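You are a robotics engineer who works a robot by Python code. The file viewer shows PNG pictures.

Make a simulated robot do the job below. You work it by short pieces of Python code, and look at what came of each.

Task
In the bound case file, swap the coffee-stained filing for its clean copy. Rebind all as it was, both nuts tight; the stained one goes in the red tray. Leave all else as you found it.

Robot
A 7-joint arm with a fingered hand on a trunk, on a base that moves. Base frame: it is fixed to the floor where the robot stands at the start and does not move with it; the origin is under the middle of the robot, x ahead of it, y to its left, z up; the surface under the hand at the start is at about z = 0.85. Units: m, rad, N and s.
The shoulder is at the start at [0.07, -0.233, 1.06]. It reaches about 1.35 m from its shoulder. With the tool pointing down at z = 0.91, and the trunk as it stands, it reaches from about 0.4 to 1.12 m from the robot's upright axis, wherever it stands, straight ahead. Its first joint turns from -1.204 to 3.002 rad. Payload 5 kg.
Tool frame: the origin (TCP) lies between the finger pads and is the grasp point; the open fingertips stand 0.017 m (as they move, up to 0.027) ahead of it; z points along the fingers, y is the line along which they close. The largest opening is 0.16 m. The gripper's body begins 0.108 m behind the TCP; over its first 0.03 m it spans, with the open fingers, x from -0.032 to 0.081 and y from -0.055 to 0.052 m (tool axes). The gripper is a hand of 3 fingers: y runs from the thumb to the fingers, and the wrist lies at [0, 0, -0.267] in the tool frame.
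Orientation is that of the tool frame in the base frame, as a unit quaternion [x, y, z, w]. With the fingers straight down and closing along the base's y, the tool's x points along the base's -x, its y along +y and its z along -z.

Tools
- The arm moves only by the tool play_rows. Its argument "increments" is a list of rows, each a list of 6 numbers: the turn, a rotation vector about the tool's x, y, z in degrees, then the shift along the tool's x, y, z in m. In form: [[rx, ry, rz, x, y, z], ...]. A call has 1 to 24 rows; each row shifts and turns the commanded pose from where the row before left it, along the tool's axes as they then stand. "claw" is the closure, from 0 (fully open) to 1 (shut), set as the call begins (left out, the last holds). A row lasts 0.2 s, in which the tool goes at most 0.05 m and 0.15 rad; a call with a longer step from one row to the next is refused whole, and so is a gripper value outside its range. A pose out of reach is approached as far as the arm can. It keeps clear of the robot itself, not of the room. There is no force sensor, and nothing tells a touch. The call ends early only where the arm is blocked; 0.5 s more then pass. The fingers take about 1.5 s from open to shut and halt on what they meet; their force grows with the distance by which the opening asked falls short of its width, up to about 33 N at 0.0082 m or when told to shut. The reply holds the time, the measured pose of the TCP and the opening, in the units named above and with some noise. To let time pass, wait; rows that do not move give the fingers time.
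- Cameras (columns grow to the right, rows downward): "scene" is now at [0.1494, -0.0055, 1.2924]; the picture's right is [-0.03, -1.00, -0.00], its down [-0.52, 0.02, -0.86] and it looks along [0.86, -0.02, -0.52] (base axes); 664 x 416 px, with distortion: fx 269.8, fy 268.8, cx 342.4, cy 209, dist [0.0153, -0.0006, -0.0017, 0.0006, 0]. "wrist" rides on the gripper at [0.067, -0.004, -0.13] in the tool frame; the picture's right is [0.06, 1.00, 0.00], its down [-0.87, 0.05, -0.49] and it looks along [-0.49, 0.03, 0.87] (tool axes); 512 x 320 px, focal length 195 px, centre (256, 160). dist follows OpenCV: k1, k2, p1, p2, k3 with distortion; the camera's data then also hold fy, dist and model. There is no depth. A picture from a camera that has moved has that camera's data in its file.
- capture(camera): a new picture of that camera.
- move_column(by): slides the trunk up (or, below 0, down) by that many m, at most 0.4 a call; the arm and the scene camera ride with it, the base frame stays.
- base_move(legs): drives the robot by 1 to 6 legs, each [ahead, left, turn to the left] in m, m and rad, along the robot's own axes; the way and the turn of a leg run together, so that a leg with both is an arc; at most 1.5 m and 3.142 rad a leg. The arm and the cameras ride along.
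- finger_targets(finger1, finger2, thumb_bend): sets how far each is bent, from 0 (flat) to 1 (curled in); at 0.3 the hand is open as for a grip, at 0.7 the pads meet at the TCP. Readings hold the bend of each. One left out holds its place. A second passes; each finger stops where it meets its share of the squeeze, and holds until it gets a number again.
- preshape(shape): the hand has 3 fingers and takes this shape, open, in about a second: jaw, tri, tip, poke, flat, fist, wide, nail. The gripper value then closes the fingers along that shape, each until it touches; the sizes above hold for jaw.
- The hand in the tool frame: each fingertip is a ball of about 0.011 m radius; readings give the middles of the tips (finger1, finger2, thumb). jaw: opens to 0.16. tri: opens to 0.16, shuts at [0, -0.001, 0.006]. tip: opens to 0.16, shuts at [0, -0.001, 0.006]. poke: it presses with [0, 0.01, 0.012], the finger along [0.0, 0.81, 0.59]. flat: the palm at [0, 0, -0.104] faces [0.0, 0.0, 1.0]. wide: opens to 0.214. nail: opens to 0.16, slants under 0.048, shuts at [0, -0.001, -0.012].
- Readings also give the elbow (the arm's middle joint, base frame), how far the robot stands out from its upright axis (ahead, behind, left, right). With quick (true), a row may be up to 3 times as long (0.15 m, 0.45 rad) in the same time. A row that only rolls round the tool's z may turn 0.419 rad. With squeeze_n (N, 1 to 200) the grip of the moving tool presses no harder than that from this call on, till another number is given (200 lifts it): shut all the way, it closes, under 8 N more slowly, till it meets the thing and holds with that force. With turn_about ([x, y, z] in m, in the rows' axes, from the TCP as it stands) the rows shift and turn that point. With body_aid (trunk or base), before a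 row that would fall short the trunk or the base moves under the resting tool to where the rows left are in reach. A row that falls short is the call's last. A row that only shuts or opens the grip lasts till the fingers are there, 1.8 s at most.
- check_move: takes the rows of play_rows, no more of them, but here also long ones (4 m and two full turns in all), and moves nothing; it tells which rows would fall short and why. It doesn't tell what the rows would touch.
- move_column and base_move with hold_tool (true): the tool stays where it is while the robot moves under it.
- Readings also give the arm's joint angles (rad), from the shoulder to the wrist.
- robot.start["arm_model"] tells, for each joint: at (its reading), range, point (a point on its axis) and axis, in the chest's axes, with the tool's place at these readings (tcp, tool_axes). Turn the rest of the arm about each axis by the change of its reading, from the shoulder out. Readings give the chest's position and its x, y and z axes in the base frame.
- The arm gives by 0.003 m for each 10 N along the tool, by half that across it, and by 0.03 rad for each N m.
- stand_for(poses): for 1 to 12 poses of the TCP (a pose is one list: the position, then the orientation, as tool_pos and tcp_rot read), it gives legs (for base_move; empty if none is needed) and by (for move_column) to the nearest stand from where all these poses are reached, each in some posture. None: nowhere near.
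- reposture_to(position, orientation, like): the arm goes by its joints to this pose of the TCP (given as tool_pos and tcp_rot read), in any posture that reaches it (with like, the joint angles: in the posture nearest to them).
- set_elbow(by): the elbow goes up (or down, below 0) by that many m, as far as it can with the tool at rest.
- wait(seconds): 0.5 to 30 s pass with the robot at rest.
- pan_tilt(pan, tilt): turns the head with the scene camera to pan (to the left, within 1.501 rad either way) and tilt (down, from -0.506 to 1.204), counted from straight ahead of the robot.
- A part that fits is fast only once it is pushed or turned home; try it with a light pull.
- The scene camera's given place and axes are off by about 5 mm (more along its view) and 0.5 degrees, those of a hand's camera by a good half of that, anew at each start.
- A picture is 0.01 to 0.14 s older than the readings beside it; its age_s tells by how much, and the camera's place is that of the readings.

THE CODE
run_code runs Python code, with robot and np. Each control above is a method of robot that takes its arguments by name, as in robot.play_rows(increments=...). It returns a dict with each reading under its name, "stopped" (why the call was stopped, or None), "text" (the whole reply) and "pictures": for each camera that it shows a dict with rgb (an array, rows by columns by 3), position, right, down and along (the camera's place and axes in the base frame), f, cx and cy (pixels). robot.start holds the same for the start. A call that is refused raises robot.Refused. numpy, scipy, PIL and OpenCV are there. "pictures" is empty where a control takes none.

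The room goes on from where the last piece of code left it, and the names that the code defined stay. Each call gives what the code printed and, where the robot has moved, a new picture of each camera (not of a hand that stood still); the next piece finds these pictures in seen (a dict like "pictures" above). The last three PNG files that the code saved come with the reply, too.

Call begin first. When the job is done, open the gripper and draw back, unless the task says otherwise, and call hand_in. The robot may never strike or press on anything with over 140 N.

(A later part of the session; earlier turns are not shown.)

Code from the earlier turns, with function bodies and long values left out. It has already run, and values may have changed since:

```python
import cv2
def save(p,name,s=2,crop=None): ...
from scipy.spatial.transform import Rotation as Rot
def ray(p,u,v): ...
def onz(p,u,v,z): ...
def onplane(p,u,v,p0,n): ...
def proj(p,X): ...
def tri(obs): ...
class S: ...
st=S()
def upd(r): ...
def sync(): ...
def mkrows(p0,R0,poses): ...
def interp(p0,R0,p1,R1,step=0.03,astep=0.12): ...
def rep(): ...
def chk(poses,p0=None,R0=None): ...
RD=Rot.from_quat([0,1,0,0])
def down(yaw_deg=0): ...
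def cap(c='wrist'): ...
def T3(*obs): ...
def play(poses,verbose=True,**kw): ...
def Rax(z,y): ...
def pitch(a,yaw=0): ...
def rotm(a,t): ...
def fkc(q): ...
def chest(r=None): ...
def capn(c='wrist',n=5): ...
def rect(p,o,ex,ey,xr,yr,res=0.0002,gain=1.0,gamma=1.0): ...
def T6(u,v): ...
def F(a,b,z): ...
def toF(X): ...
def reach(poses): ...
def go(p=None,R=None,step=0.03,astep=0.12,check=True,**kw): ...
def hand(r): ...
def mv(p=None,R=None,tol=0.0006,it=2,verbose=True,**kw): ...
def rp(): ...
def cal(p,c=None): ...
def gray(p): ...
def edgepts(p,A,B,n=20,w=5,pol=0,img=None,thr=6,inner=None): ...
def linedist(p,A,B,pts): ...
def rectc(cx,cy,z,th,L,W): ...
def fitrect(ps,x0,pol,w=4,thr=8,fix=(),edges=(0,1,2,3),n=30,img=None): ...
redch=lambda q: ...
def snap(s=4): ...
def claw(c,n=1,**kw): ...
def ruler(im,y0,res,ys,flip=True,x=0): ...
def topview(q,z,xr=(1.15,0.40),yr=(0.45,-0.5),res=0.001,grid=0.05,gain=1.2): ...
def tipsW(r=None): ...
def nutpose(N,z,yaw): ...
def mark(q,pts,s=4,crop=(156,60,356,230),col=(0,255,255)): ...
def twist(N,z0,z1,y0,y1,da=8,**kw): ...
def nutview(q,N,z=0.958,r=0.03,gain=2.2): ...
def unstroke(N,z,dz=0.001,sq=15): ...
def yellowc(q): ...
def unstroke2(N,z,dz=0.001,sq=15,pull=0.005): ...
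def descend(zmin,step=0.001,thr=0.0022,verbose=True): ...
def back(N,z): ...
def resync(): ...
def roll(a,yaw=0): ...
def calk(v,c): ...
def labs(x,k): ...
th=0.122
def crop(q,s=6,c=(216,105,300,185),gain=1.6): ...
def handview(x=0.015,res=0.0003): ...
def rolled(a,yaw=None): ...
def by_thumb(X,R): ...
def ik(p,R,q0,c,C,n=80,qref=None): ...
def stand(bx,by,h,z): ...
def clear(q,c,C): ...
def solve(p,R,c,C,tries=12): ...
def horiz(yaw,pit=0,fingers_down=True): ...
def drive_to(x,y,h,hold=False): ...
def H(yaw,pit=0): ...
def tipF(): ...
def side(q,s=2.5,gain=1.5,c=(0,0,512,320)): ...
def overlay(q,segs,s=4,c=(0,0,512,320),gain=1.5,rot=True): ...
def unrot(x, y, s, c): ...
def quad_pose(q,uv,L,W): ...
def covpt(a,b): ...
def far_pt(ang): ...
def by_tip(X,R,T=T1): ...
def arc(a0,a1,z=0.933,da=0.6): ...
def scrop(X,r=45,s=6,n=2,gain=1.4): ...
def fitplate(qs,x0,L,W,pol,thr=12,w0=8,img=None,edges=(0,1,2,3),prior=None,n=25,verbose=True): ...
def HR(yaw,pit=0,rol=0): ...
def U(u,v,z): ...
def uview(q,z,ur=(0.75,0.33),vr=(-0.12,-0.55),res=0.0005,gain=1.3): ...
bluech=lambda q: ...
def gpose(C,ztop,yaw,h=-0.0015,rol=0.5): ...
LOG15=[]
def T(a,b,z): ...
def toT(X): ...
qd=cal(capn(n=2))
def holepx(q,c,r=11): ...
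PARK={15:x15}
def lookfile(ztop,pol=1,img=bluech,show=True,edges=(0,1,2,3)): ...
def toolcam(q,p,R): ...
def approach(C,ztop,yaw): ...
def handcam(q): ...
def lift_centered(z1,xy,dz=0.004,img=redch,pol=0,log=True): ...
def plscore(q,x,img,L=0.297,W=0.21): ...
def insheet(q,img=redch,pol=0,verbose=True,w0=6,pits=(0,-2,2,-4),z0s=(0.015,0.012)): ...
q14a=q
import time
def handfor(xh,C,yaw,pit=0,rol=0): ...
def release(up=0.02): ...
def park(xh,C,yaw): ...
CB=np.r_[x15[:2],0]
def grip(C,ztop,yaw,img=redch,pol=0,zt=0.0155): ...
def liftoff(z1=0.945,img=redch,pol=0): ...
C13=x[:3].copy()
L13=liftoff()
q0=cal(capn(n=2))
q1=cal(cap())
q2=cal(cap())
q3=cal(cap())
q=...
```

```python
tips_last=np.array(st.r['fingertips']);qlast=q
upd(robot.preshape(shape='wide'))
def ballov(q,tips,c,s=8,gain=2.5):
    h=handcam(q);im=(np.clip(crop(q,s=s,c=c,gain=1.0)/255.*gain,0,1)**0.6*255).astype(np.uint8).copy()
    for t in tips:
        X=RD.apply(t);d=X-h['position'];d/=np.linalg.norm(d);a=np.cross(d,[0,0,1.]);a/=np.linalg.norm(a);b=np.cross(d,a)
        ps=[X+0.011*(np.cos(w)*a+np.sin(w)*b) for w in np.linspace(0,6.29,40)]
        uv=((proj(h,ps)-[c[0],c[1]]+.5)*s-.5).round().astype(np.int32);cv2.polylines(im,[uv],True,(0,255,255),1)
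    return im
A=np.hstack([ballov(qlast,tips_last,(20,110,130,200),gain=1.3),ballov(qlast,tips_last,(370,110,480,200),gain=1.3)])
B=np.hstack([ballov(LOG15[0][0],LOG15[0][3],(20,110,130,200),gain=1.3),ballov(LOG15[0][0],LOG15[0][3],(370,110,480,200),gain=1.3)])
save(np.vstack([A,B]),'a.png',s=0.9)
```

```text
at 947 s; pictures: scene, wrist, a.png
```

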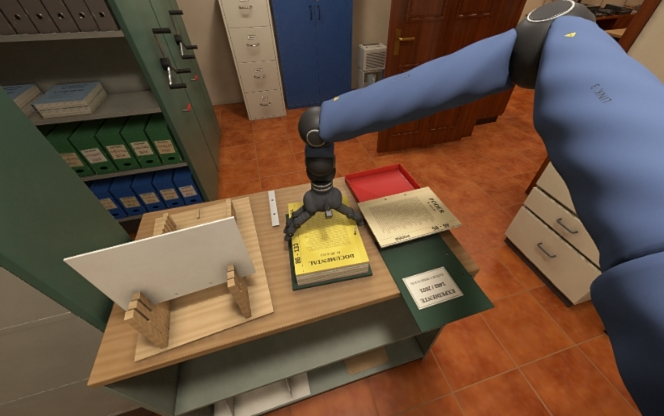

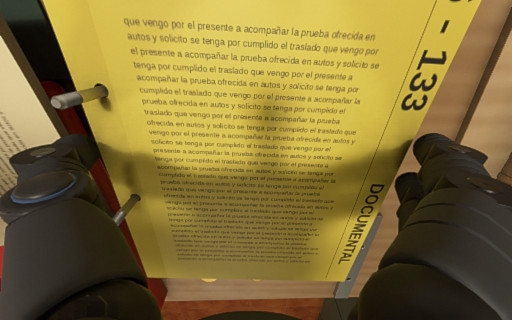

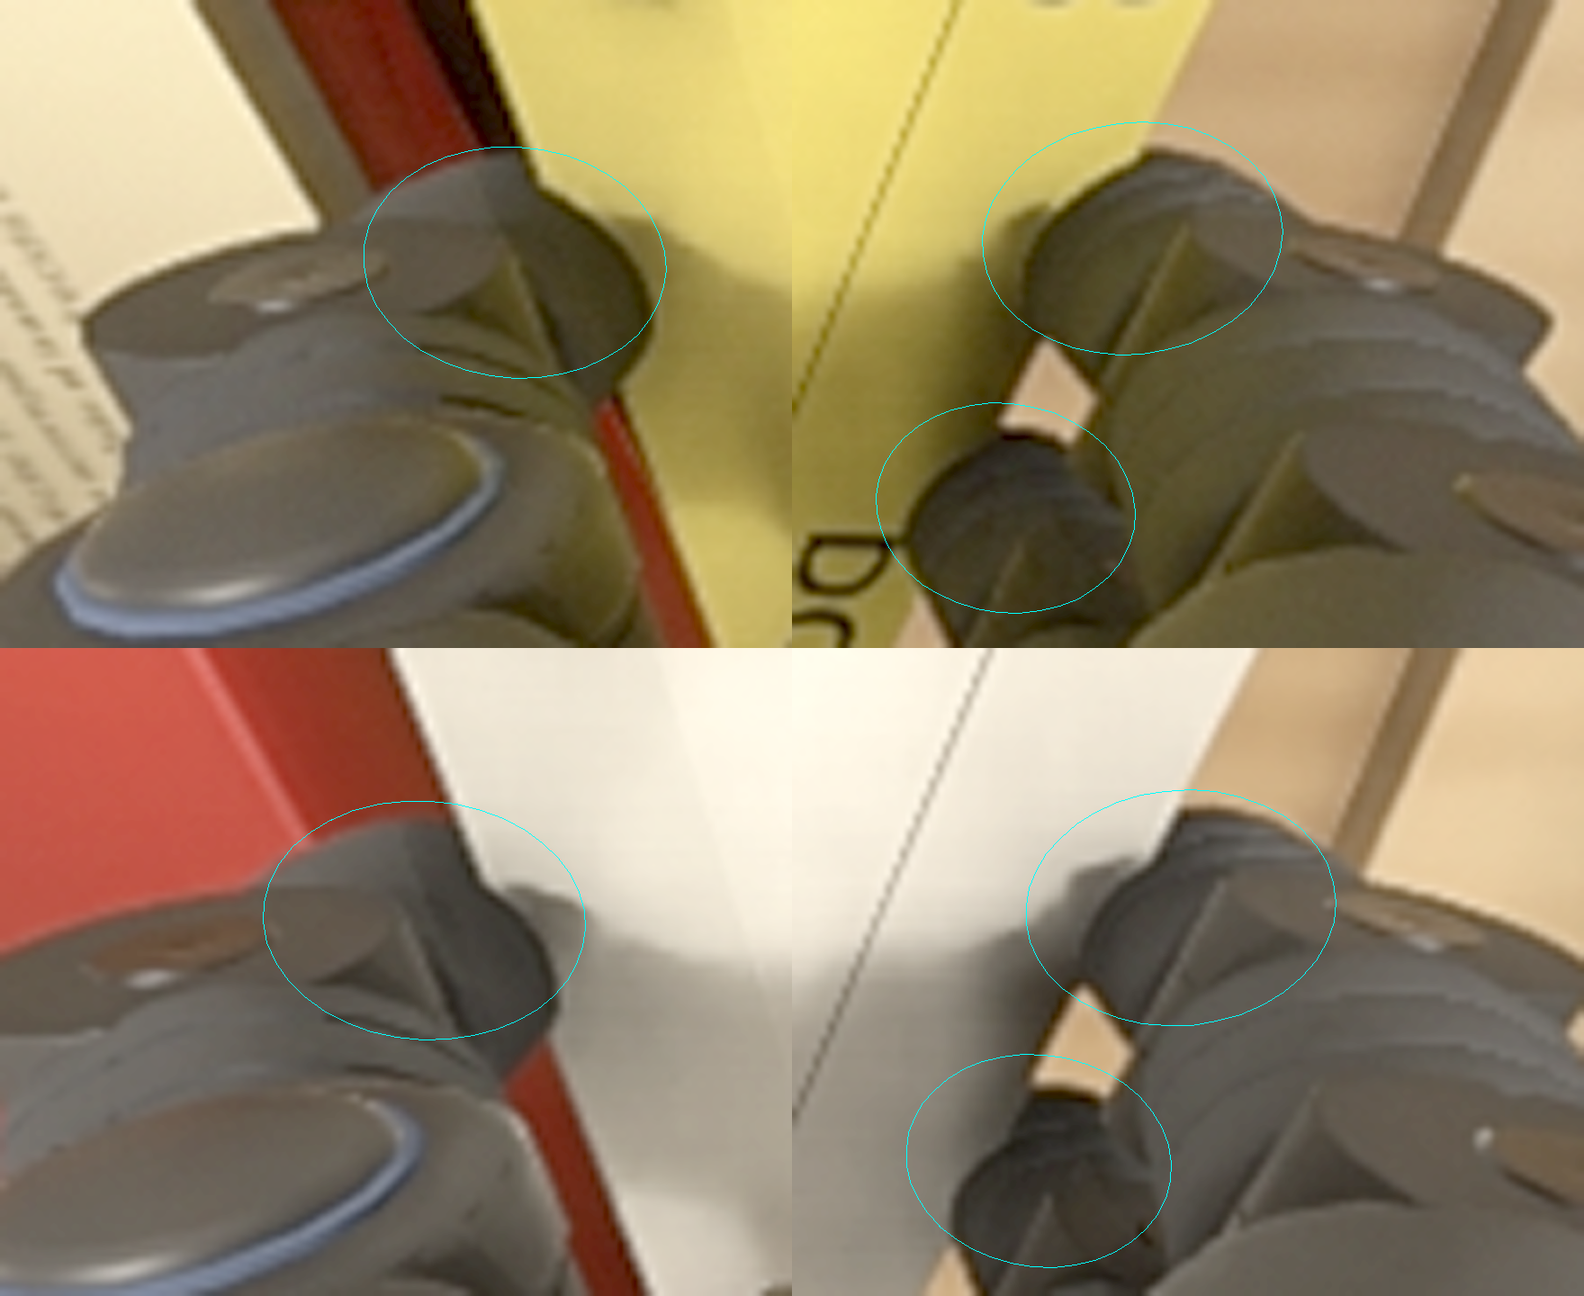

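```python
upd(robot.finger_targets(finger1=0,finger2=0))
def approach(C,ztop,yaw,above=0.02):
    p,R=gpose(C,ztop,yaw);sh=R.apply([0,-0.003,0])
    mv(p+sh+[0,0,above],R,it=1,step=0.03,verbose=False)
    mv(p+sh,R,it=0,step=0.006,verbose=False)
    mv(p,R,it=2,step=0.006,tol=0.0008)
    return p,R
approach(C13,0.9145,6.7,above=0.012)
q0=cal(capn(n=2));xh=insheet(q0,pits=(0,),z0s=(0.019,))
upd(robot.preshape(shape='wide'))
claw(0.3,n=2,squeeze_n=15);rp();q1=cal(cap());t1=np.array(st.r['fingertips'])
mv(st.dp+[0,0,0.005],it=0,step=0.001);hand(st.r);q2=cal(cap());t2=np.array(st.r['fingertips'])
insheet(q1,pits=(0,),z0s=(0.019,));insheet(q2,pits=(0,),z0s=(0.018,0.014))
save(np.vstack([np.hstack([ballov(q,t,(20,110,130,200),gain=1.3),ballov(q,t,(370,110,480,200),gain=1.3)]) for q,t in((q1,t1),(q2,t2))]),'a.png',s=0.7)
save(scrop(F(-0.14,0.09,0.91),r=45,s=10,gain=1.1),'s.png',s=1)
```

```text
t 951.5 p [0.7269 0.0861 0.902 ] err [-0.2  1.1  0.2] rerr [-0.38 -0.05 -0.05] off [-1.3  1.2  0.8] gap 0.2306 q [1.752, 0.314, -2.044, 1.772, -1.131, 0.087, 1.314]
in hand mm [-0.1  0.1 19.7] roll,pitch,yaw [-0.33 -0.11  0.37] n 66
wide 0.2111 [0.11, 0.11, 0.0] [[0.0149, 0.1146, -0.0089], [-0.0146, 0.114, -0.009], [-0.0001, -0.1157, -0.0122]]
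t 953.7 p [0.7279 0.0858 0.9002] err [ 0.8  0.8 -1.6] rerr [-0.05  0.08 -0.05] off [-1.3  1.2  0.8] gap 0.2111 q [1.749, 0.318, -2.044, 1.772, -1.126, 0.084, 1.311]
t 955.3 p [0.7266 0.0855 0.9082] err [-0.5  0.5  1.4] rerr [-0.15 -0.04 -0.05] off [-1.3  1.2  0.8] gap 0.2014 q [1.758, 0.321, -2.039, 1.778, -1.133, 0.089, 1.314]
wide 0.2014 [0.14, 0.14, 0.0] [[0.0154, 0.1105, -0.0073], [-0.0149, 0.1105, -0.0076], [-0.0002, -0.113, -0.0108]]
in hand mm [-0.8  0.5 21.4] roll,pitch,yaw [-0.71 -0.11  0.36] n 52
in hand mm [-0.2  0.6 14.2] roll,pitch,yaw [-0.57  0.03  0.34] n 66
at 955 s; pictures: scene, wrist, a.png, s.png
```

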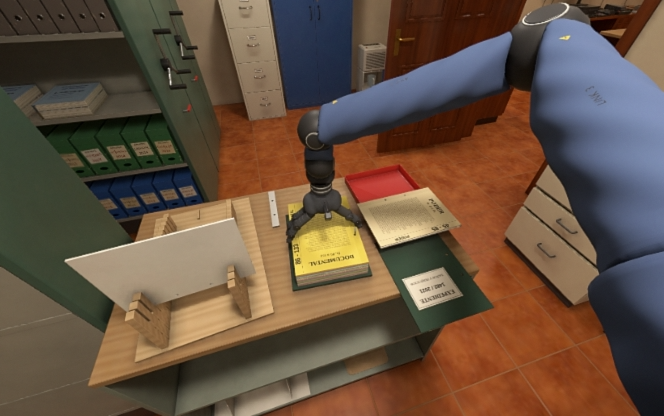

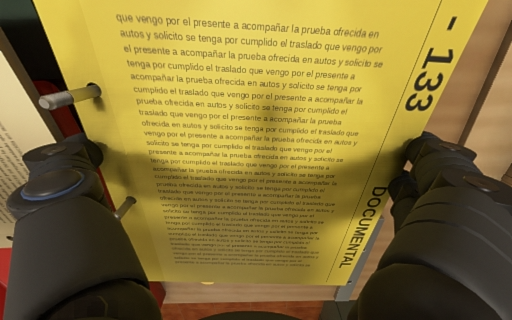

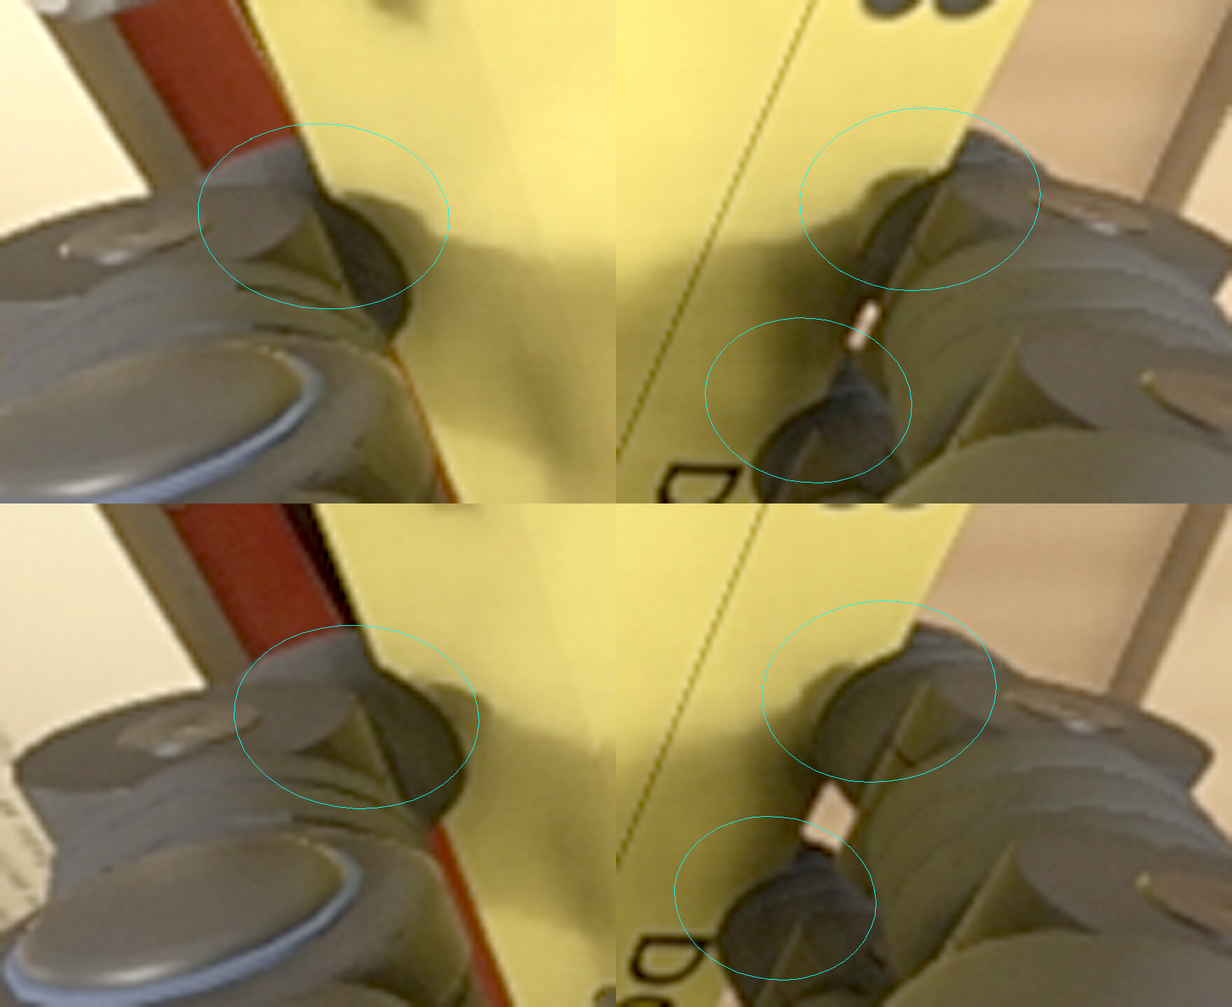

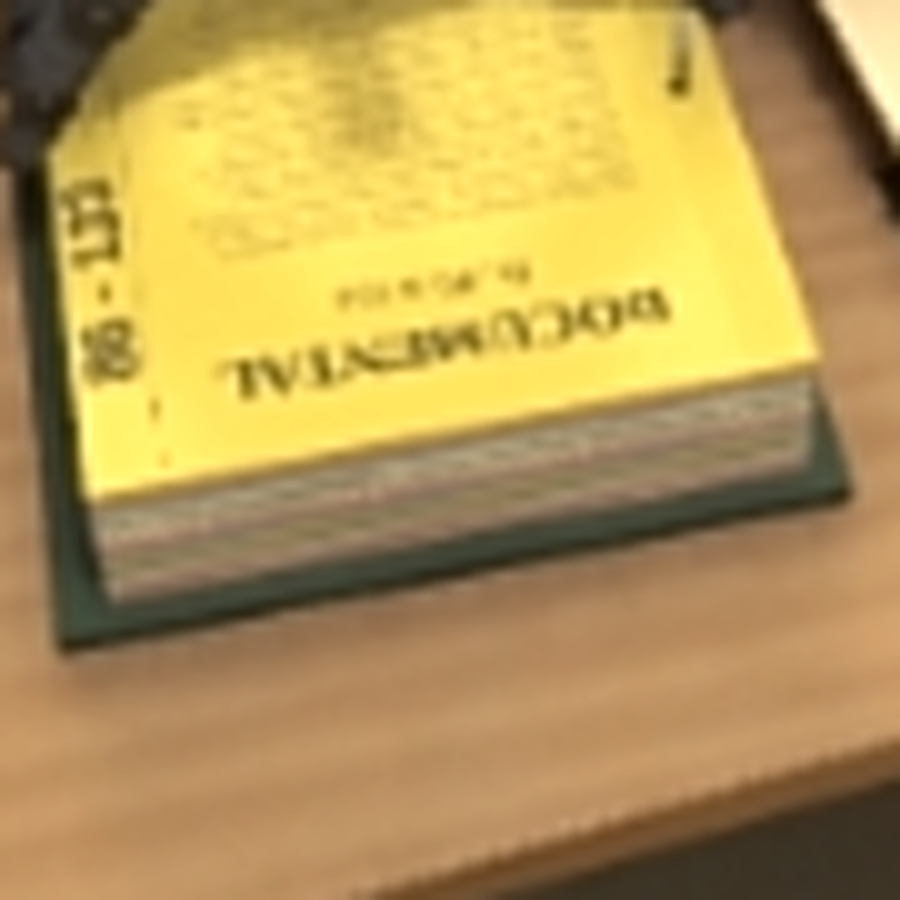

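```python
def tipsum(n=1):
    t=np.array(st.r['fingertips']);return np.round([t[0,1]*1000,t[1,1]*1000,t[2,1]*1000,(t[:2,1].mean()-t[2,1])*1000],1)
p,R=gpose(C13,0.9177,6.9)
prof=[]
for z in(0.914,0.910,0.906,0.902,0.898,0.892):
    upd(robot.preshape(shape='wide'))
    mv(np.r_[p[:2]+[0,-0.0005],z],R,it=1,step=0.004,verbose=False,tol=0.001)
    out=[]
    for sq in(4,15):
        upd(robot.play_rows(increments=[[0]*6]*4,claw=0.3,squeeze_n=sq));out.append((st.r['finger_gap'],tipsum().tolist(),round(st.p[2],4)))
    print(z,np.round(toF(st.p),4),out)
upd(robot.preshape(shape='wide'))
```

```text
0.914 [-0.0002  0.0923  0.9147] [(0.2063, [114.1, 114.4, -114.1, 228.4], np.float64(0.9133)), (0.2051, [113.0, 113.4, -112.6, 225.8], np.float64(0.9147))]
0.91 [0.0003 0.0923 0.9111] [(0.2067, [113.9, 113.5, -114.8, 228.5], np.float64(0.9096)), (0.2059, [113.0, 112.4, -113.6, 226.3], np.float64(0.9111))]
0.906 [0.0001 0.0913 0.9078] [(0.209, [115.9, 116.6, -114.5, 230.8], np.float64(0.9087)), (0.2078, [114.0, 113.6, -114.7, 228.5], np.float64(0.9078))]
0.902 [0.0024 0.0917 0.9052] [(0.2102, [116.3, 115.9, -118.0, 234.1], np.float64(0.9047)), (0.2098, [114.2, 114.1, -115.8, 230.0], np.float64(0.9052))]
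0.898 [0.0013 0.092  0.8996] [(0.2128, [117.0, 116.6, -118.1, 234.9], np.float64(0.8992)), (0.2112, [114.6, 115.7, -117.6, 232.8], np.float64(0.8996))]
0.892 [0.0014 0.0912 0.8951] [(0.2126, [117.4, 117.2, -120.0, 237.3], np.float64(0.8935)), (0.213, [117.4, 117.2, -117.9, 235.2], np.float64(0.8951))]
at 982 s; pictures: scene, wrist
```

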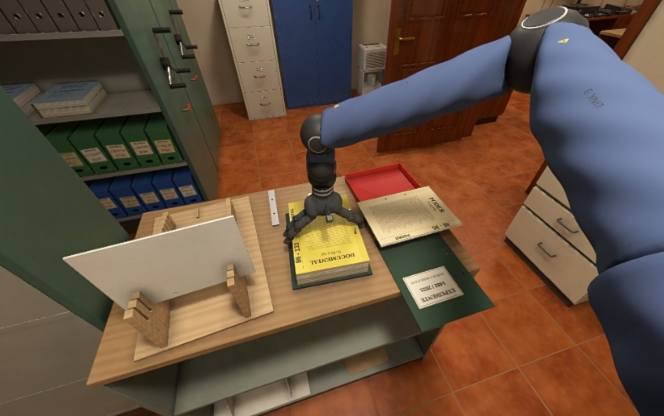

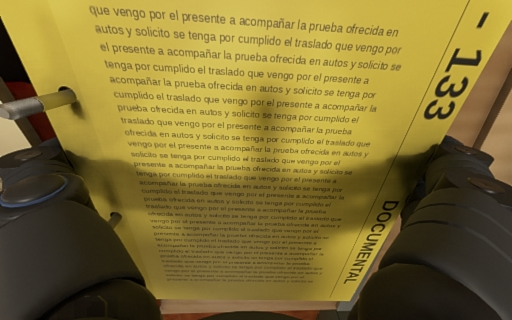

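```python
def sheet_z(q,zs=(0.015,),img=redch):
    return insheet(q,pits=(0,),z0s=zs,verbose=False,img=img)
def trial(z,sq,C=C13,yaw=6.9,ztv=0.9218,lift=0.005,img=redch):
    p,R=gpose(C,0.9177,yaw)
    upd(robot.preshape(shape='wide'))
    mv(np.r_[p[:2],z],R,it=1,step=0.004,verbose=False,tol=0.001)
    upd(robot.play_rows(increments=[[0]*6]*3,claw=0.3,squeeze_n=4))
    if sq>4: upd(robot.play_rows(increments=[[0]*6]*3,claw=0.3,squeeze_n=sq))
    q1=cal(cap());s1=tipsum();z1=st.p[2]
    mv(st.dp+[0,0,lift],it=0,step=0.00125,verbose=False)
    q2=cal(cap());s2=tipsum();z2=st.p[2]
    a=sheet_z(q1,(ztv-z1,),img);b=sheet_z(q2,(ztv-z1,ztv-z2),img)
    print('z',z,'sq',sq,'tcp',round(z1,4),round(z2,4),'sum',s1[3],s2[3],'inhand',np.round(a[:3]*1e3,1),np.round(b[:3]*1e3,1),'rp',np.round(np.degrees(b[3:5]),2))
    return a[2]-b[2]<0.0015,q2
for z,sq in((0.911,8),(0.911,15),(0.908,8),(0.908,15),(0.905,8)):
    ok,q=trial(z,sq)
    if ok: break
    mv(st.dp-[0,0,0.003],it=0,verbose=False)
print(ok);save(q,'a.png',s=2.5)
```

```text
z 0.911 sq 8 tcp 0.9118 0.9163 sum 228.4 226.1 inhand [ 0.7  1.1 10.4] [0.3 0.4 9.9] rp [-0.23  0.67]
True
at 988 s; pictures: scene, wrist, a.png
```

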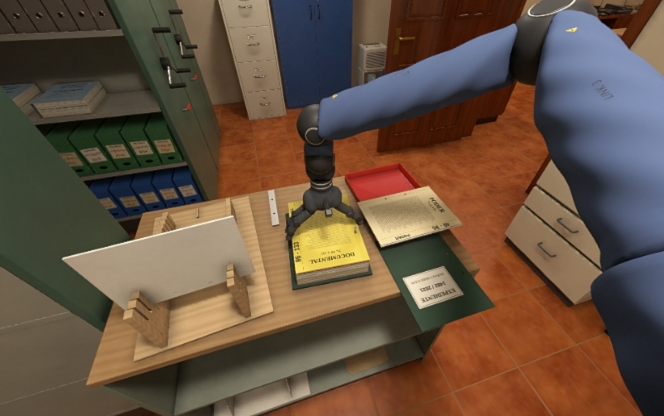

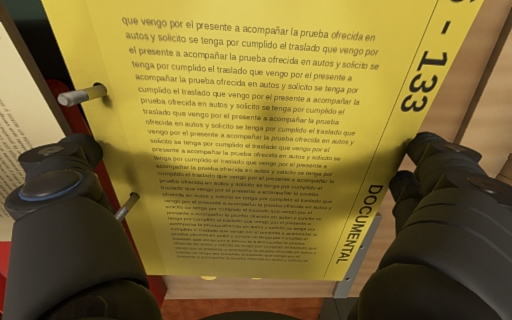

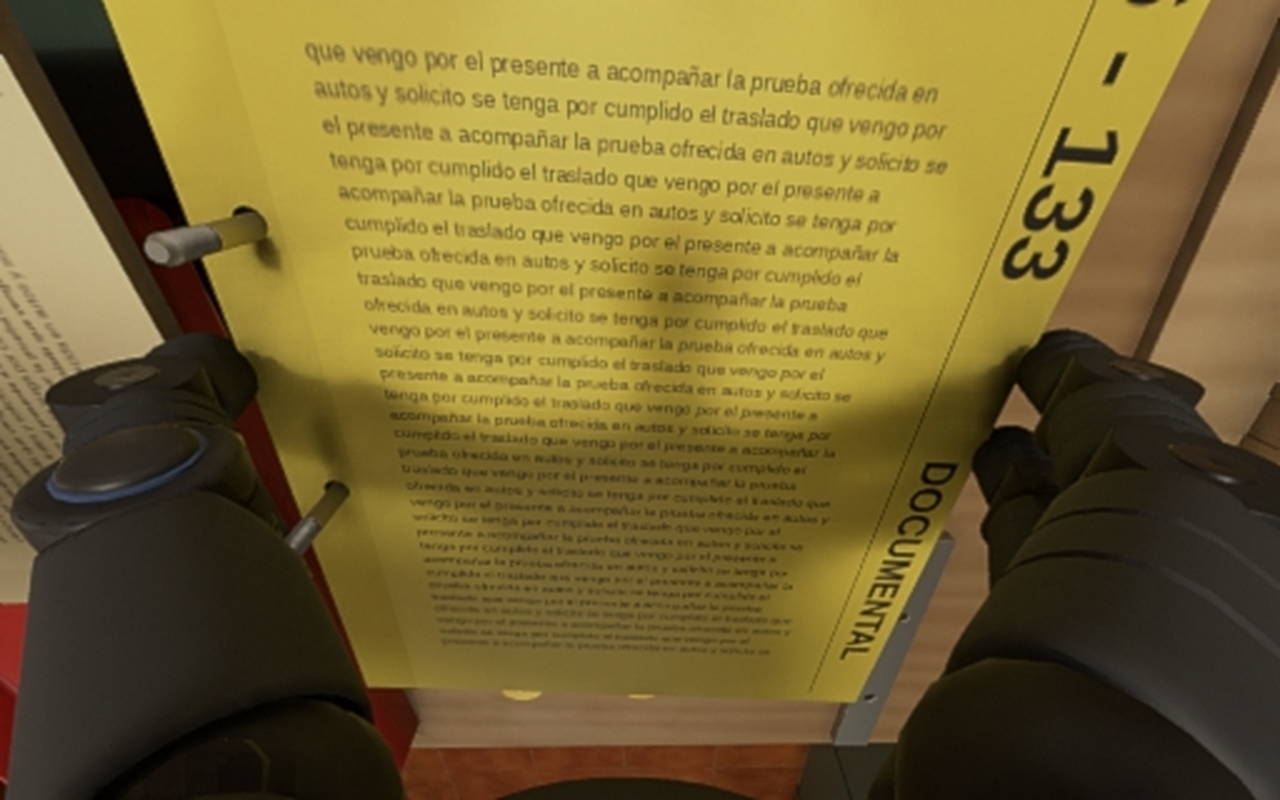

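```python
def track(q,x0,img=redch,w0=4):
    return fitplate([handcam(q)],x0,0.297,0.21,0,thr=6,w0=w0,img=img,edges=(0,1,2),verbose=False,n=40)
def pr(x): return 'in hand %s rpy %s'%(np.round(x[:3]*1e3,1),np.round(np.degrees(x[3:]),2))
xh=sheet_z(q,(0.01,))
for sq in(8,8,8,12,12,12):
    upd(robot.play_rows(increments=[[0]*6]*12,claw=0.3,squeeze_n=sq) if sq!=8 else robot.wait(seconds=3))
    q=cal(cap());xh=track(q,xh);print(st.r['t'],sq,tipsum(),round(st.p[2],4),pr(xh),holepx(q,(100,90)))
```

```text
991.0 8 [ 113.1  112.8 -115.4  228.4] 0.9162 in hand [0.5 0.2 9.6] rpy [-0.26  0.36  0.02] [99.64 92.02]
994.0 8 [ 112.1  111.6 -114.2  226. ] 0.9157 in hand [0.4 0.2 6. ] rpy [-0.33 -0.06 -0.  ] [102.01  90.86]
997.0 8 [ 112.1  111.6 -114.2  226. ] 0.9157 in hand [0.4 0.2 6. ] rpy [-0.34 -0.06  0.  ] [101.92  90.84]
999.4 12 [ 111.2  111.4 -114.2  225.5] 0.9161 in hand [0.4 0.1 5.6] rpy [-0.49 -0.11  0.01] [102.    90.74]
1001.9 12 [ 111.2  111.4 -114.2  225.5] 0.9161 in hand [0.4 0.1 5.6] rpy [-0.47 -0.12  0.01] [102.03  90.73]
1004.5 12 [ 111.2  111.4 -114.2  225.5] 0.9162 in hand [0.3 0.1 5.6] rpy [-0.47 -0.12  0.01] [102.06  90.75]
at 1005 s; pictures: scene, wrist
```

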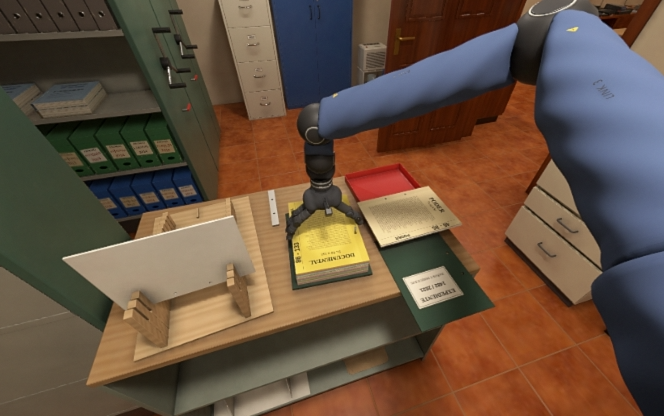

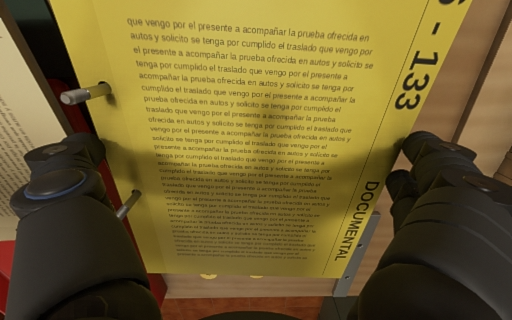

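```python
def trial(z,sq,C=C13,yaw=6.9,ztv=0.9218,lift=0.006,img=redch,hold=5,dt=3,c=0.3):
    p,R=gpose(C,0.9177,yaw)
    upd(robot.preshape(shape='wide'))
    mv(np.r_[p[:2],z],R,it=1,step=0.004,verbose=False,tol=0.001)
    upd(robot.play_rows(increments=[[0]*6]*3,claw=c,squeeze_n=4))
    if sq>4: upd(robot.play_rows(increments=[[0]*6]*3,claw=c,squeeze_n=sq))
    L=[(cal(cap()),tipsum()[3],st.p[2])]
    mv(st.dp+[0,0,lift],it=0,step=0.0015,verbose=False)
    L.append((cal(cap()),tipsum()[3],st.p[2]))
    x0=sheet_z(L[0][0],(ztv-L[0][2],),img);x=sheet_z(L[1][0],(ztv-L[0][2],ztv-L[1][2]),img);xs=[x0,x]
    for i in range(hold):
        if x[2]+st.p[2]<ztv+0.0012: break
        upd(robot.wait(seconds=dt));L.append((cal(cap()),tipsum()[3],st.p[2]));x=track(L[-1][0],x,img,w0=6);xs.append(x)
    print('z',z,'sq',sq,'y',round(x0[1]*1e3,1),'| inhand/sum/air:',' '.join('%.1f/%.1f/%.1f'%(x[2]*1e3,l[1],(x[2]+l[2]-ztv)*1e3) for x,l in zip(xs,L)),'rp',np.round(np.degrees(x[3:5]),1))
    air=x[2]+st.p[2]-ztv
    if air>0.001: mv(st.dp-[0,0,air],it=0,step=0.002,verbose=False)
for z,sq in((0.906,8),(0.906,15),(0.906,25),(0.902,12),(0.909,15),(0.909,25)):
    trial(z,sq)
upd(robot.preshape(shape='wide'))
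```

```text
z 0.906 sq 8 y -1.4 | inhand/sum/air: 15.5/224.6/-0.5 14.3/222.9/3.1 14.2/222.9/2.8 14.1/222.9/2.7 14.1/222.9/2.7 14.1/223.6/2.6 14.1/223.6/2.6 rp [-0.8 -0.4]
z 0.906 sq 15 y 0.1 | inhand/sum/air: 15.0/230.7/0.7 14.3/228.3/3.5 14.0/228.8/3.2 14.1/228.8/3.3 14.1/228.8/3.3 14.0/229.7/3.2 14.0/229.7/3.2 rp [-0.8 -0.5]
z 0.906 sq 25 y -0.6 | inhand/sum/air: 15.8/229.2/0.4 15.0/228.7/3.0 15.0/228.7/2.9 14.8/228.8/2.6 14.8/228.8/2.6 14.8/228.8/2.6 14.8/228.8/2.6 rp [-0.6 -0.5]
z 0.902 sq 12 y 0.2 | inhand/sum/air: 18.2/230.4/1.0 17.6/230.4/4.6 17.6/230.4/4.5 17.0/231.6/3.9 16.8/231.9/3.7 16.8/231.9/3.7 17.0/229.8/3.9 rp [-0.7  0.8]
z 0.909 sq 15 y 0.8 | inhand/sum/air: 11.8/226.6/-0.3 11.1/226.6/2.8 10.5/227.7/2.2 10.5/227.7/2.2 10.5/227.7/2.2 10.5/227.7/2.2 10.2/227.0/1.9 rp [-0.6  0.9]
z 0.909 sq 25 y 1.8 | inhand/sum/air: 11.4/221.8/1.1 0.7/203.0/-0.5 rp [-3.6  0.3]
at 1116 s; pictures: scene, wrist
```

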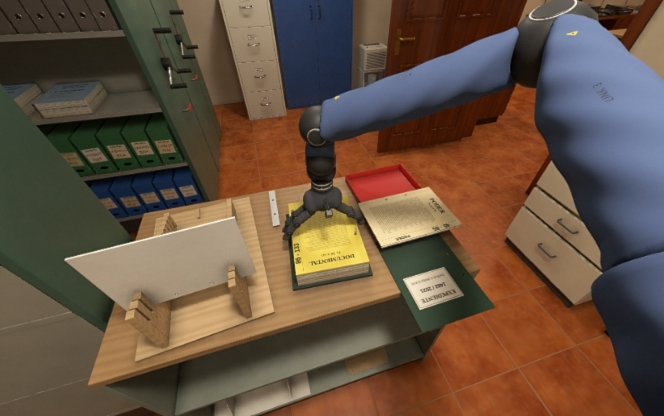

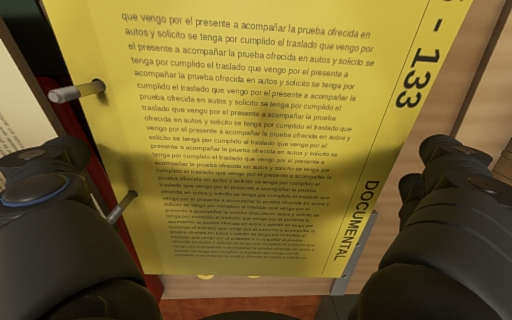

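```python
def close2(sq=14):
    upd(robot.play_rows(increments=[[0]*6]*3,claw=0.3,squeeze_n=4))
    upd(robot.play_rows(increments=[[0]*6]*3,claw=0.3,squeeze_n=sq))
def liftoff(x,z1=0.945,img=redch,dz=0.006):
    xy=st.dp[:2].copy();z0=x[2];qs=[]
    while st.dp[2]<z1-1e-6:
        e=np.r_[xy,0]-np.r_[st.p[:2],0]
        st.off=st.off+0.35*e
        mv(np.r_[xy,min(z1,st.dp[2]+dz)],it=0,step=0.002,verbose=False)
        q=cal(cap());x=track(q,x,img,w0=6);qs.append((q,st.p.copy(),st.R,x));print(np.round(toF(st.p)*1e3,1),tipsum()[3],pr(x))
        if x[2]<z0-0.005: print('SLIP');break
    return qs
p,R=gpose(C13,0.9177,6.9)
mv(np.r_[p[:2],0.9035],R,it=1,step=0.004,tol=0.001)
close2()
x=sheet_z(cal(cap()),(0.018,));print(pr(x))
L13=liftoff(x)
save(np.hstack([crop(l[0],s=2,c=(40,50,160,240),gain=1.3) for l in L13]),'a.png',s=1)
save(scrop(F(-0.14,0.09,0.92),r=50,s=8,gain=1.1),'s.png',s=1)
```

```text
t 1117.7 p [0.7287 0.084  0.9041] err [ 1.6 -1.   0.6] rerr [ 0.2  -0.13 -0.02] off [-0.5 -1.7  1.1] gap 0.2139 q [1.756, 0.326, -2.037, 1.778, -1.129, 0.084, 1.304]
in hand [-0.6  1.8 16.7] rpy [-0.73  0.27 -0.04]
[  0.4  89.2 908.9] 223.0 in hand [ 2.6  2.  13.5] rpy [-0.02  0.71  0.47]
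[  0.9  91.  914.8] 222.8 in hand [ 1.7  1.6 13.8] rpy [-0.33  0.94  0.31]
[  0.1  92.  920.8] 222.8 in hand [ 1.5  1.6 13.7] rpy [-0.38  0.91  0.29]
[ -0.8  92.1 927.6] 222.8 in hand [ 6.2 -1.9 13.6] rpy [1.59 1.05 0.15]
[  1.   91.1 932.8] 222.8 in hand [ 4.1  0.8 13.2] rpy [0.1  0.63 0.43]
[  0.   92.2 938.3] 222.4 in hand [ 5.8  0.8 13.3] rpy [-0.22  0.28  1.13]
[  1.   92.4 944.7] 222.4 in hand [ 5.8  1.2 12.8] rpy [-0.21  0.    1.02]
at 1128 s; pictures: scene, wrist, a.png, s.png
```

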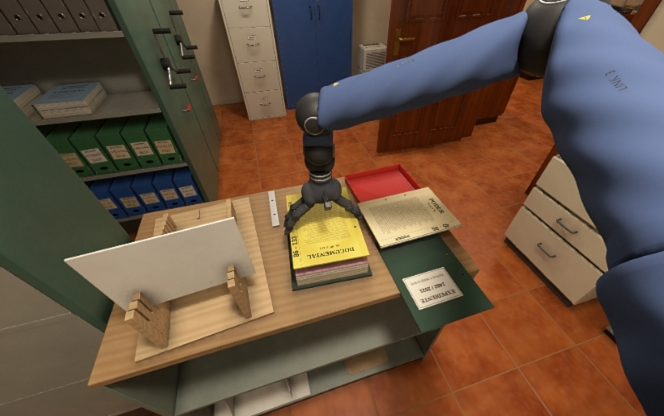

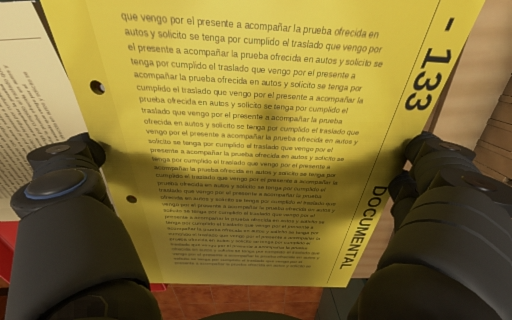

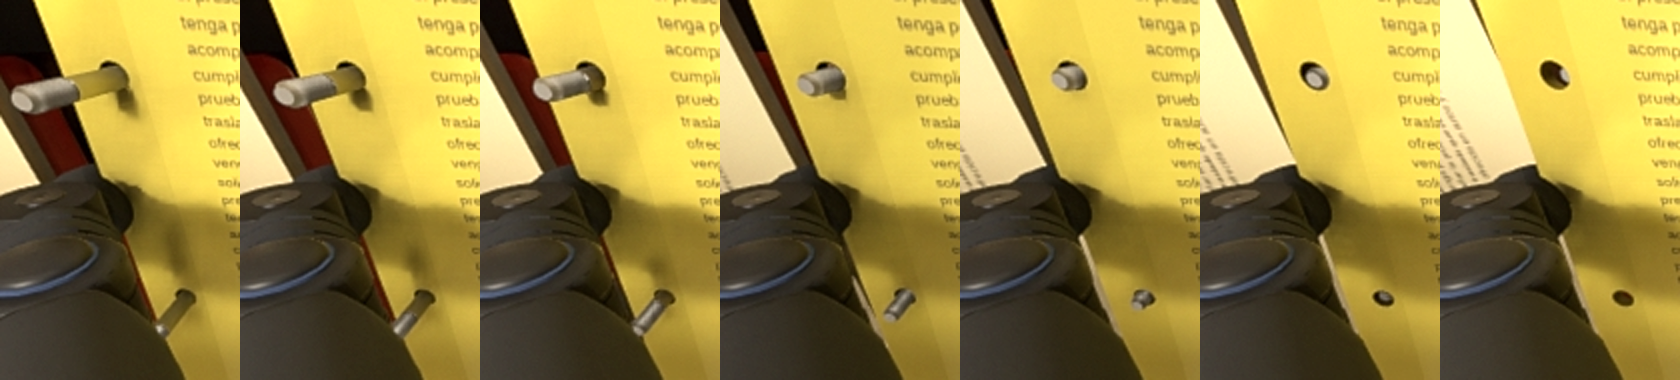

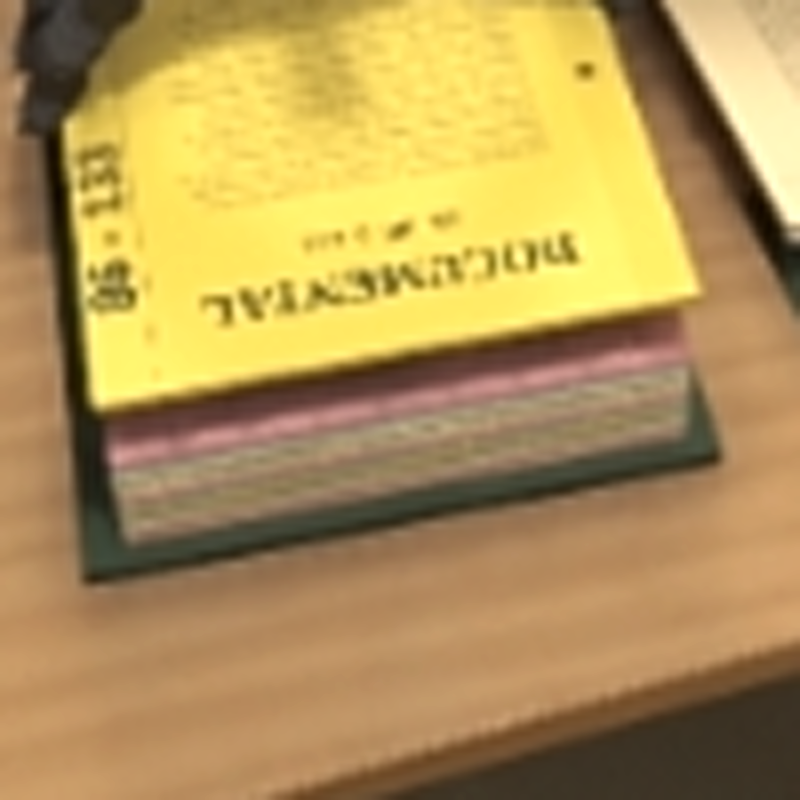

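```python
def totray(a=-0.124,z=0.915):
    mv(np.r_[st.dp[:2],0.965],it=0,step=0.01,verbose=False)
    mv(T(a,-0.002,0.965),rolled(0.5,60),it=0,step=0.025,astep=0.1,verbose=False)
    mv(T(a,-0.002,z),rolled(0.5,103),it=1,step=0.012,astep=0.1)
    return cal(cap())
q=totray(z=0.912);save(q,'a.png',s=2.5)
xh=insheet(q,pits=(0,-2.5),z0s=(0.012,))
```

```text
t 1134.2 p [ 0.7963 -0.209   0.9124] err [-0.3 -0.2  0.4] rerr [-0.19  0.05 -0.34] off [-1.   0.   0.6] gap 0.2016 q [1.847, 0.674, -2.201, 1.688, -1.108, 0.161, -0.817]
in hand mm [ 6.3 -2.  14.9] roll,pitch,yaw [0.15 1.38 1.88] n 86
at 1134 s; pictures: scene, wrist, a.png
```

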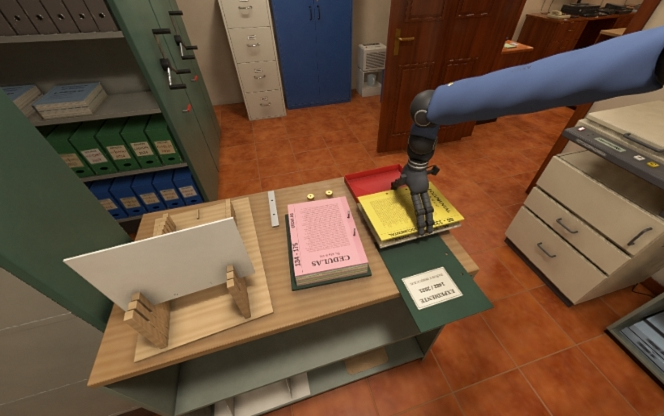

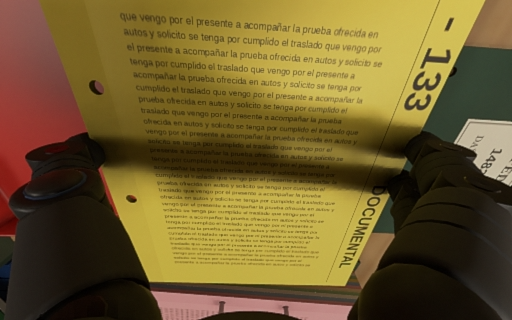

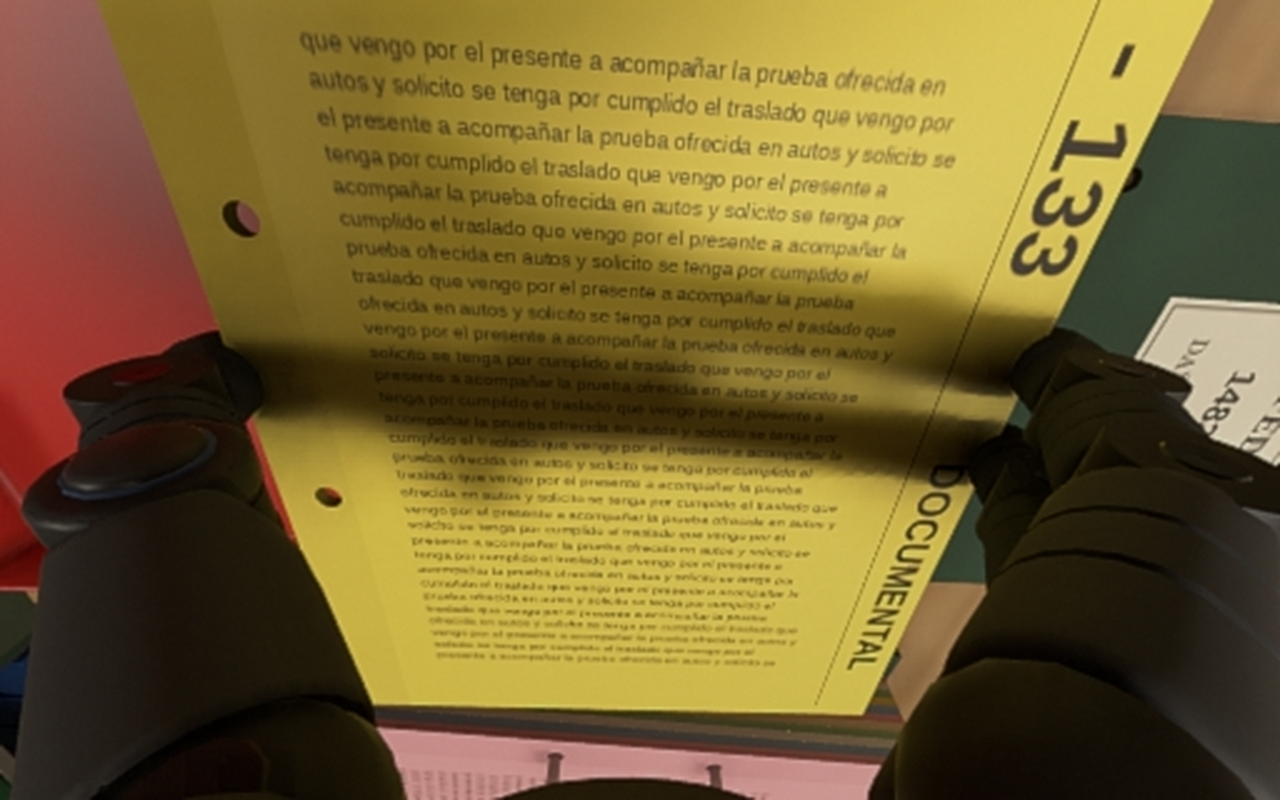

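```python
def ink(q):
    g=q.get('f32',q['rgb'].astype(np.float32)).astype(np.float32);g=g[...,0]+g[...,1]
    bg=cv2.GaussianBlur(cv2.morphologyEx(g,cv2.MORPH_CLOSE,np.ones((7,7),np.uint8)),(0,0),1.0)
    return 1-g/np.maximum(bg,10)
GA,GB=np.meshgrid(np.arange(-0.062,0.125,0.0009),np.arange(-0.068,0.072,0.0009),indexing='ij')
GP=np.stack([GA.ravel(),GB.ravel(),0*GA.ravel()],1)
def shpts(x,P): return Rot.from_rotvec(x[3:]).apply(P)+x[:3]
def samp(im,uv): 
    m=uv.astype(np.float32).reshape(GA.shape+(2,));return cv2.remap(im,m[...,0],m[...,1],cv2.INTER_LINEAR,borderMode=cv2.BORDER_CONSTANT,borderValue=0).ravel()
qT=handcam(LOG15[0][0]);xT=np.r_[0.0015,0.0005,0.0151,np.radians([-0.71,0.21,0.12])]
SIG=(3.5,1.6,0.7)
def mktemplate(q,x): I=ink(q);return [samp(cv2.GaussianBlur(I,(0,0),s),proj(q,shpts(x,GP))) for s in SIG]
TM=mktemplate(qT,xT)
from scipy.ndimage import map_coordinates
def textfit(q,x0,levels=(0,1,2),sc=1.0):
    I=ink(q);x=np.array(x0,float);d=np.r_[[2e-4]*3,[2e-3]*3]
    for l in levels:
        Ib=cv2.GaussianBlur(I,(0,0),max(0.5,SIG[l]*sc));gy,gx=np.gradient(Ib);t=TM[l]
        for it in range(7):
            uv=proj(q,shpts(x,GP));ok=(uv[:,0]>3)&(uv[:,0]<508)&(uv[:,1]>3)&(uv[:,1]<316)
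            v=samp(Ib,uv);Gx=samp(gx,uv);Gy=samp(gy,uv)
            J=[]
            for k in range(6):
                y=x.copy();y[k]+=d[k];du=proj(q,shpts(y,GP))-uv;J.append(Gx*du[:,0]+Gy*du[:,1])
            A=np.stack(J+[-t,-t*GP[:,0]*10,-np.ones_like(t),-GP[:,0]*10],1)[ok]
            s=np.linalg.lstsq(A,-v[ok],rcond=None)[0];x+=s[:6]*d*(1.3 if l<2 else 1)
            if abs(s[:6]).max()<0.15: break
    return x,float(np.corrcoef(v[ok],t[ok])[0,1])
def inhand(q,x0=None,verbose=True):
    h=handcam(q);best=None
    for st0 in([x0] if x0 is not None else [])+[np.r_[a,0,z,0,0,0] for a,z in((0,0.014),(0.002,0.011),(-0.002,0.017),(0.003,0.017),(-0.003,0.011))]:
        x,c=textfit(h,st0,levels=(1,2) if st0 is x0 else (0,1,2))
        if best is None or c>best[1]: best=(x,c)
        if c>0.85: break
    if verbose: print(pr(best[0]),'corr %.2f'%best[1])
    return best[0]
t0=time.time();xh=inhand(q);print(time.time()-t0)
HOLES=np.array([[-0.04,-0.093,0],[0.04,-0.093,0]])
print(proj(handcam(q),shpts(xh,HOLES)),holepx(q,(96,87)),holepx(q,(131,198),7))
for l in L13[::3]: inhand(l[0])
inhand(q14a);inhand(qd)
save(np.hstack([TM[2].reshape(GA.shape)*600]).clip(0,255).astype(np.uint8),'a.png',s=3)
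```

```text
in hand [-0.7  1.3 13. ] rpy [-0.86 -0.72 -0.02] corr 0.93
0.26483798027038574
[[ 91.8846  86.307 ]
 [128.079  198.2273]] [95.61 87.37] [130.93 198.46]
in hand [-0.8  2.1 14. ] rpy [-0.34  0.18 -0.05] corr 0.97
in hand [-0.8  1.7 13.9] rpy [-0.62  0.83 -0.04] corr 0.97
in hand [-0.8  1.6 13.3] rpy [-0.81 -1.13 -0.02] corr 0.97
in hand [-0.7  0.  13.1] rpy [-0.82 -2.65 -0.19] corr 0.97
in hand [ 1.5  0.2 12.7] rpy [-0.85  0.54  0.16] corr 0.92
at 1134 s; pictures: a.png
```

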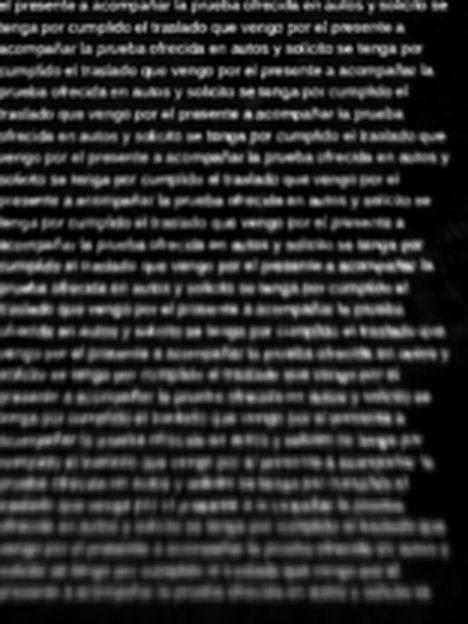

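```python
HOLES=np.array([[-0.04,-0.091,0],[0.04,-0.091,0]])
def worldpose(xh,p=None,R=None):
    p=st.p if p is None else p;R=st.R if R is None else R;Rh=R*RD.inv()
    return p+Rh.apply(xh[:3]),(Rh*Rot.from_rotvec(xh[3:])).as_euler('ZYX',degrees=True)
def release(up=0.02):
    claw(0.0,n=2)
    upd(robot.finger_targets(finger1=0,finger2=0))
    qr=cal(cap());x=inhand(qr);W=worldpose(x)
    p,R=st.dp.copy(),st.dR
    mv(p+R.apply([0,-0.002,0])+[0,0,0.004],it=0,step=0.004,verbose=False)
    mv(st.dp+[0,0,up],it=0,step=0.008,verbose=False)
    return W
xh=inhand(cal(cap()),xh)
W=park(xh,CB+[0,0,0.9030],102.9);print(toT(W[0]),W[1]);PARK[13]=W
mv(st.dp+[0,0,0.06],it=0,step=0.03,verbose=False)
qf=lookfile(0.92,show=False);save(qf,'b.png',s=2.5)
x=fitrect([qf],np.r_[F(-0.0005,0.0915,0.917),th,0.297,0.21],0,img=redch,fix=(4,5),w=4);print(toF(x[:3]))
x2,c=textfit(qf,np.r_[x[:3],0,0,x[3]],levels=(1,2),sc=0.7);print(toF(x2[:3]),np.degrees(x2[3:]),c)
```

```text
in hand [-0.7  1.3 13. ] rpy [-0.87 -0.72 -0.02] corr 0.93
t 1136.6 p [ 0.7992 -0.2078  0.8902] err [ 2.  -0.6  0.7] rerr [-0.09  0.1  -0.17] off [ 0.9 -0.8  0. ] gap 0.2016 q [1.813, 0.66, -2.203, 1.665, -1.096, 0.143, -0.82]
wide 0.2133 [0.08, 0.08, 0.0] [[0.0147, 0.1174, -0.0112], [-0.0146, 0.1177, -0.0105], [-0.0002, -0.1187, -0.0145]]
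in hand [-0.9  1.5 12.1] rpy [-1.   -0.69 -0.02] corr 0.93
[-0.1233 -0.0027  0.901 ] [102.7323   0.0219  -0.103 ]
fit [0.7258 0.0858 0.9168 0.1214 0.297  0.21  ] deg 6.95 med 0.07 71
[-0.0009  0.0926  0.9168]
[-0.0007  0.0927  0.9168] [-0.1809  0.1214  6.9448] 0.9110184157454624
at 1145 s; pictures: scene, wrist, b.png
```

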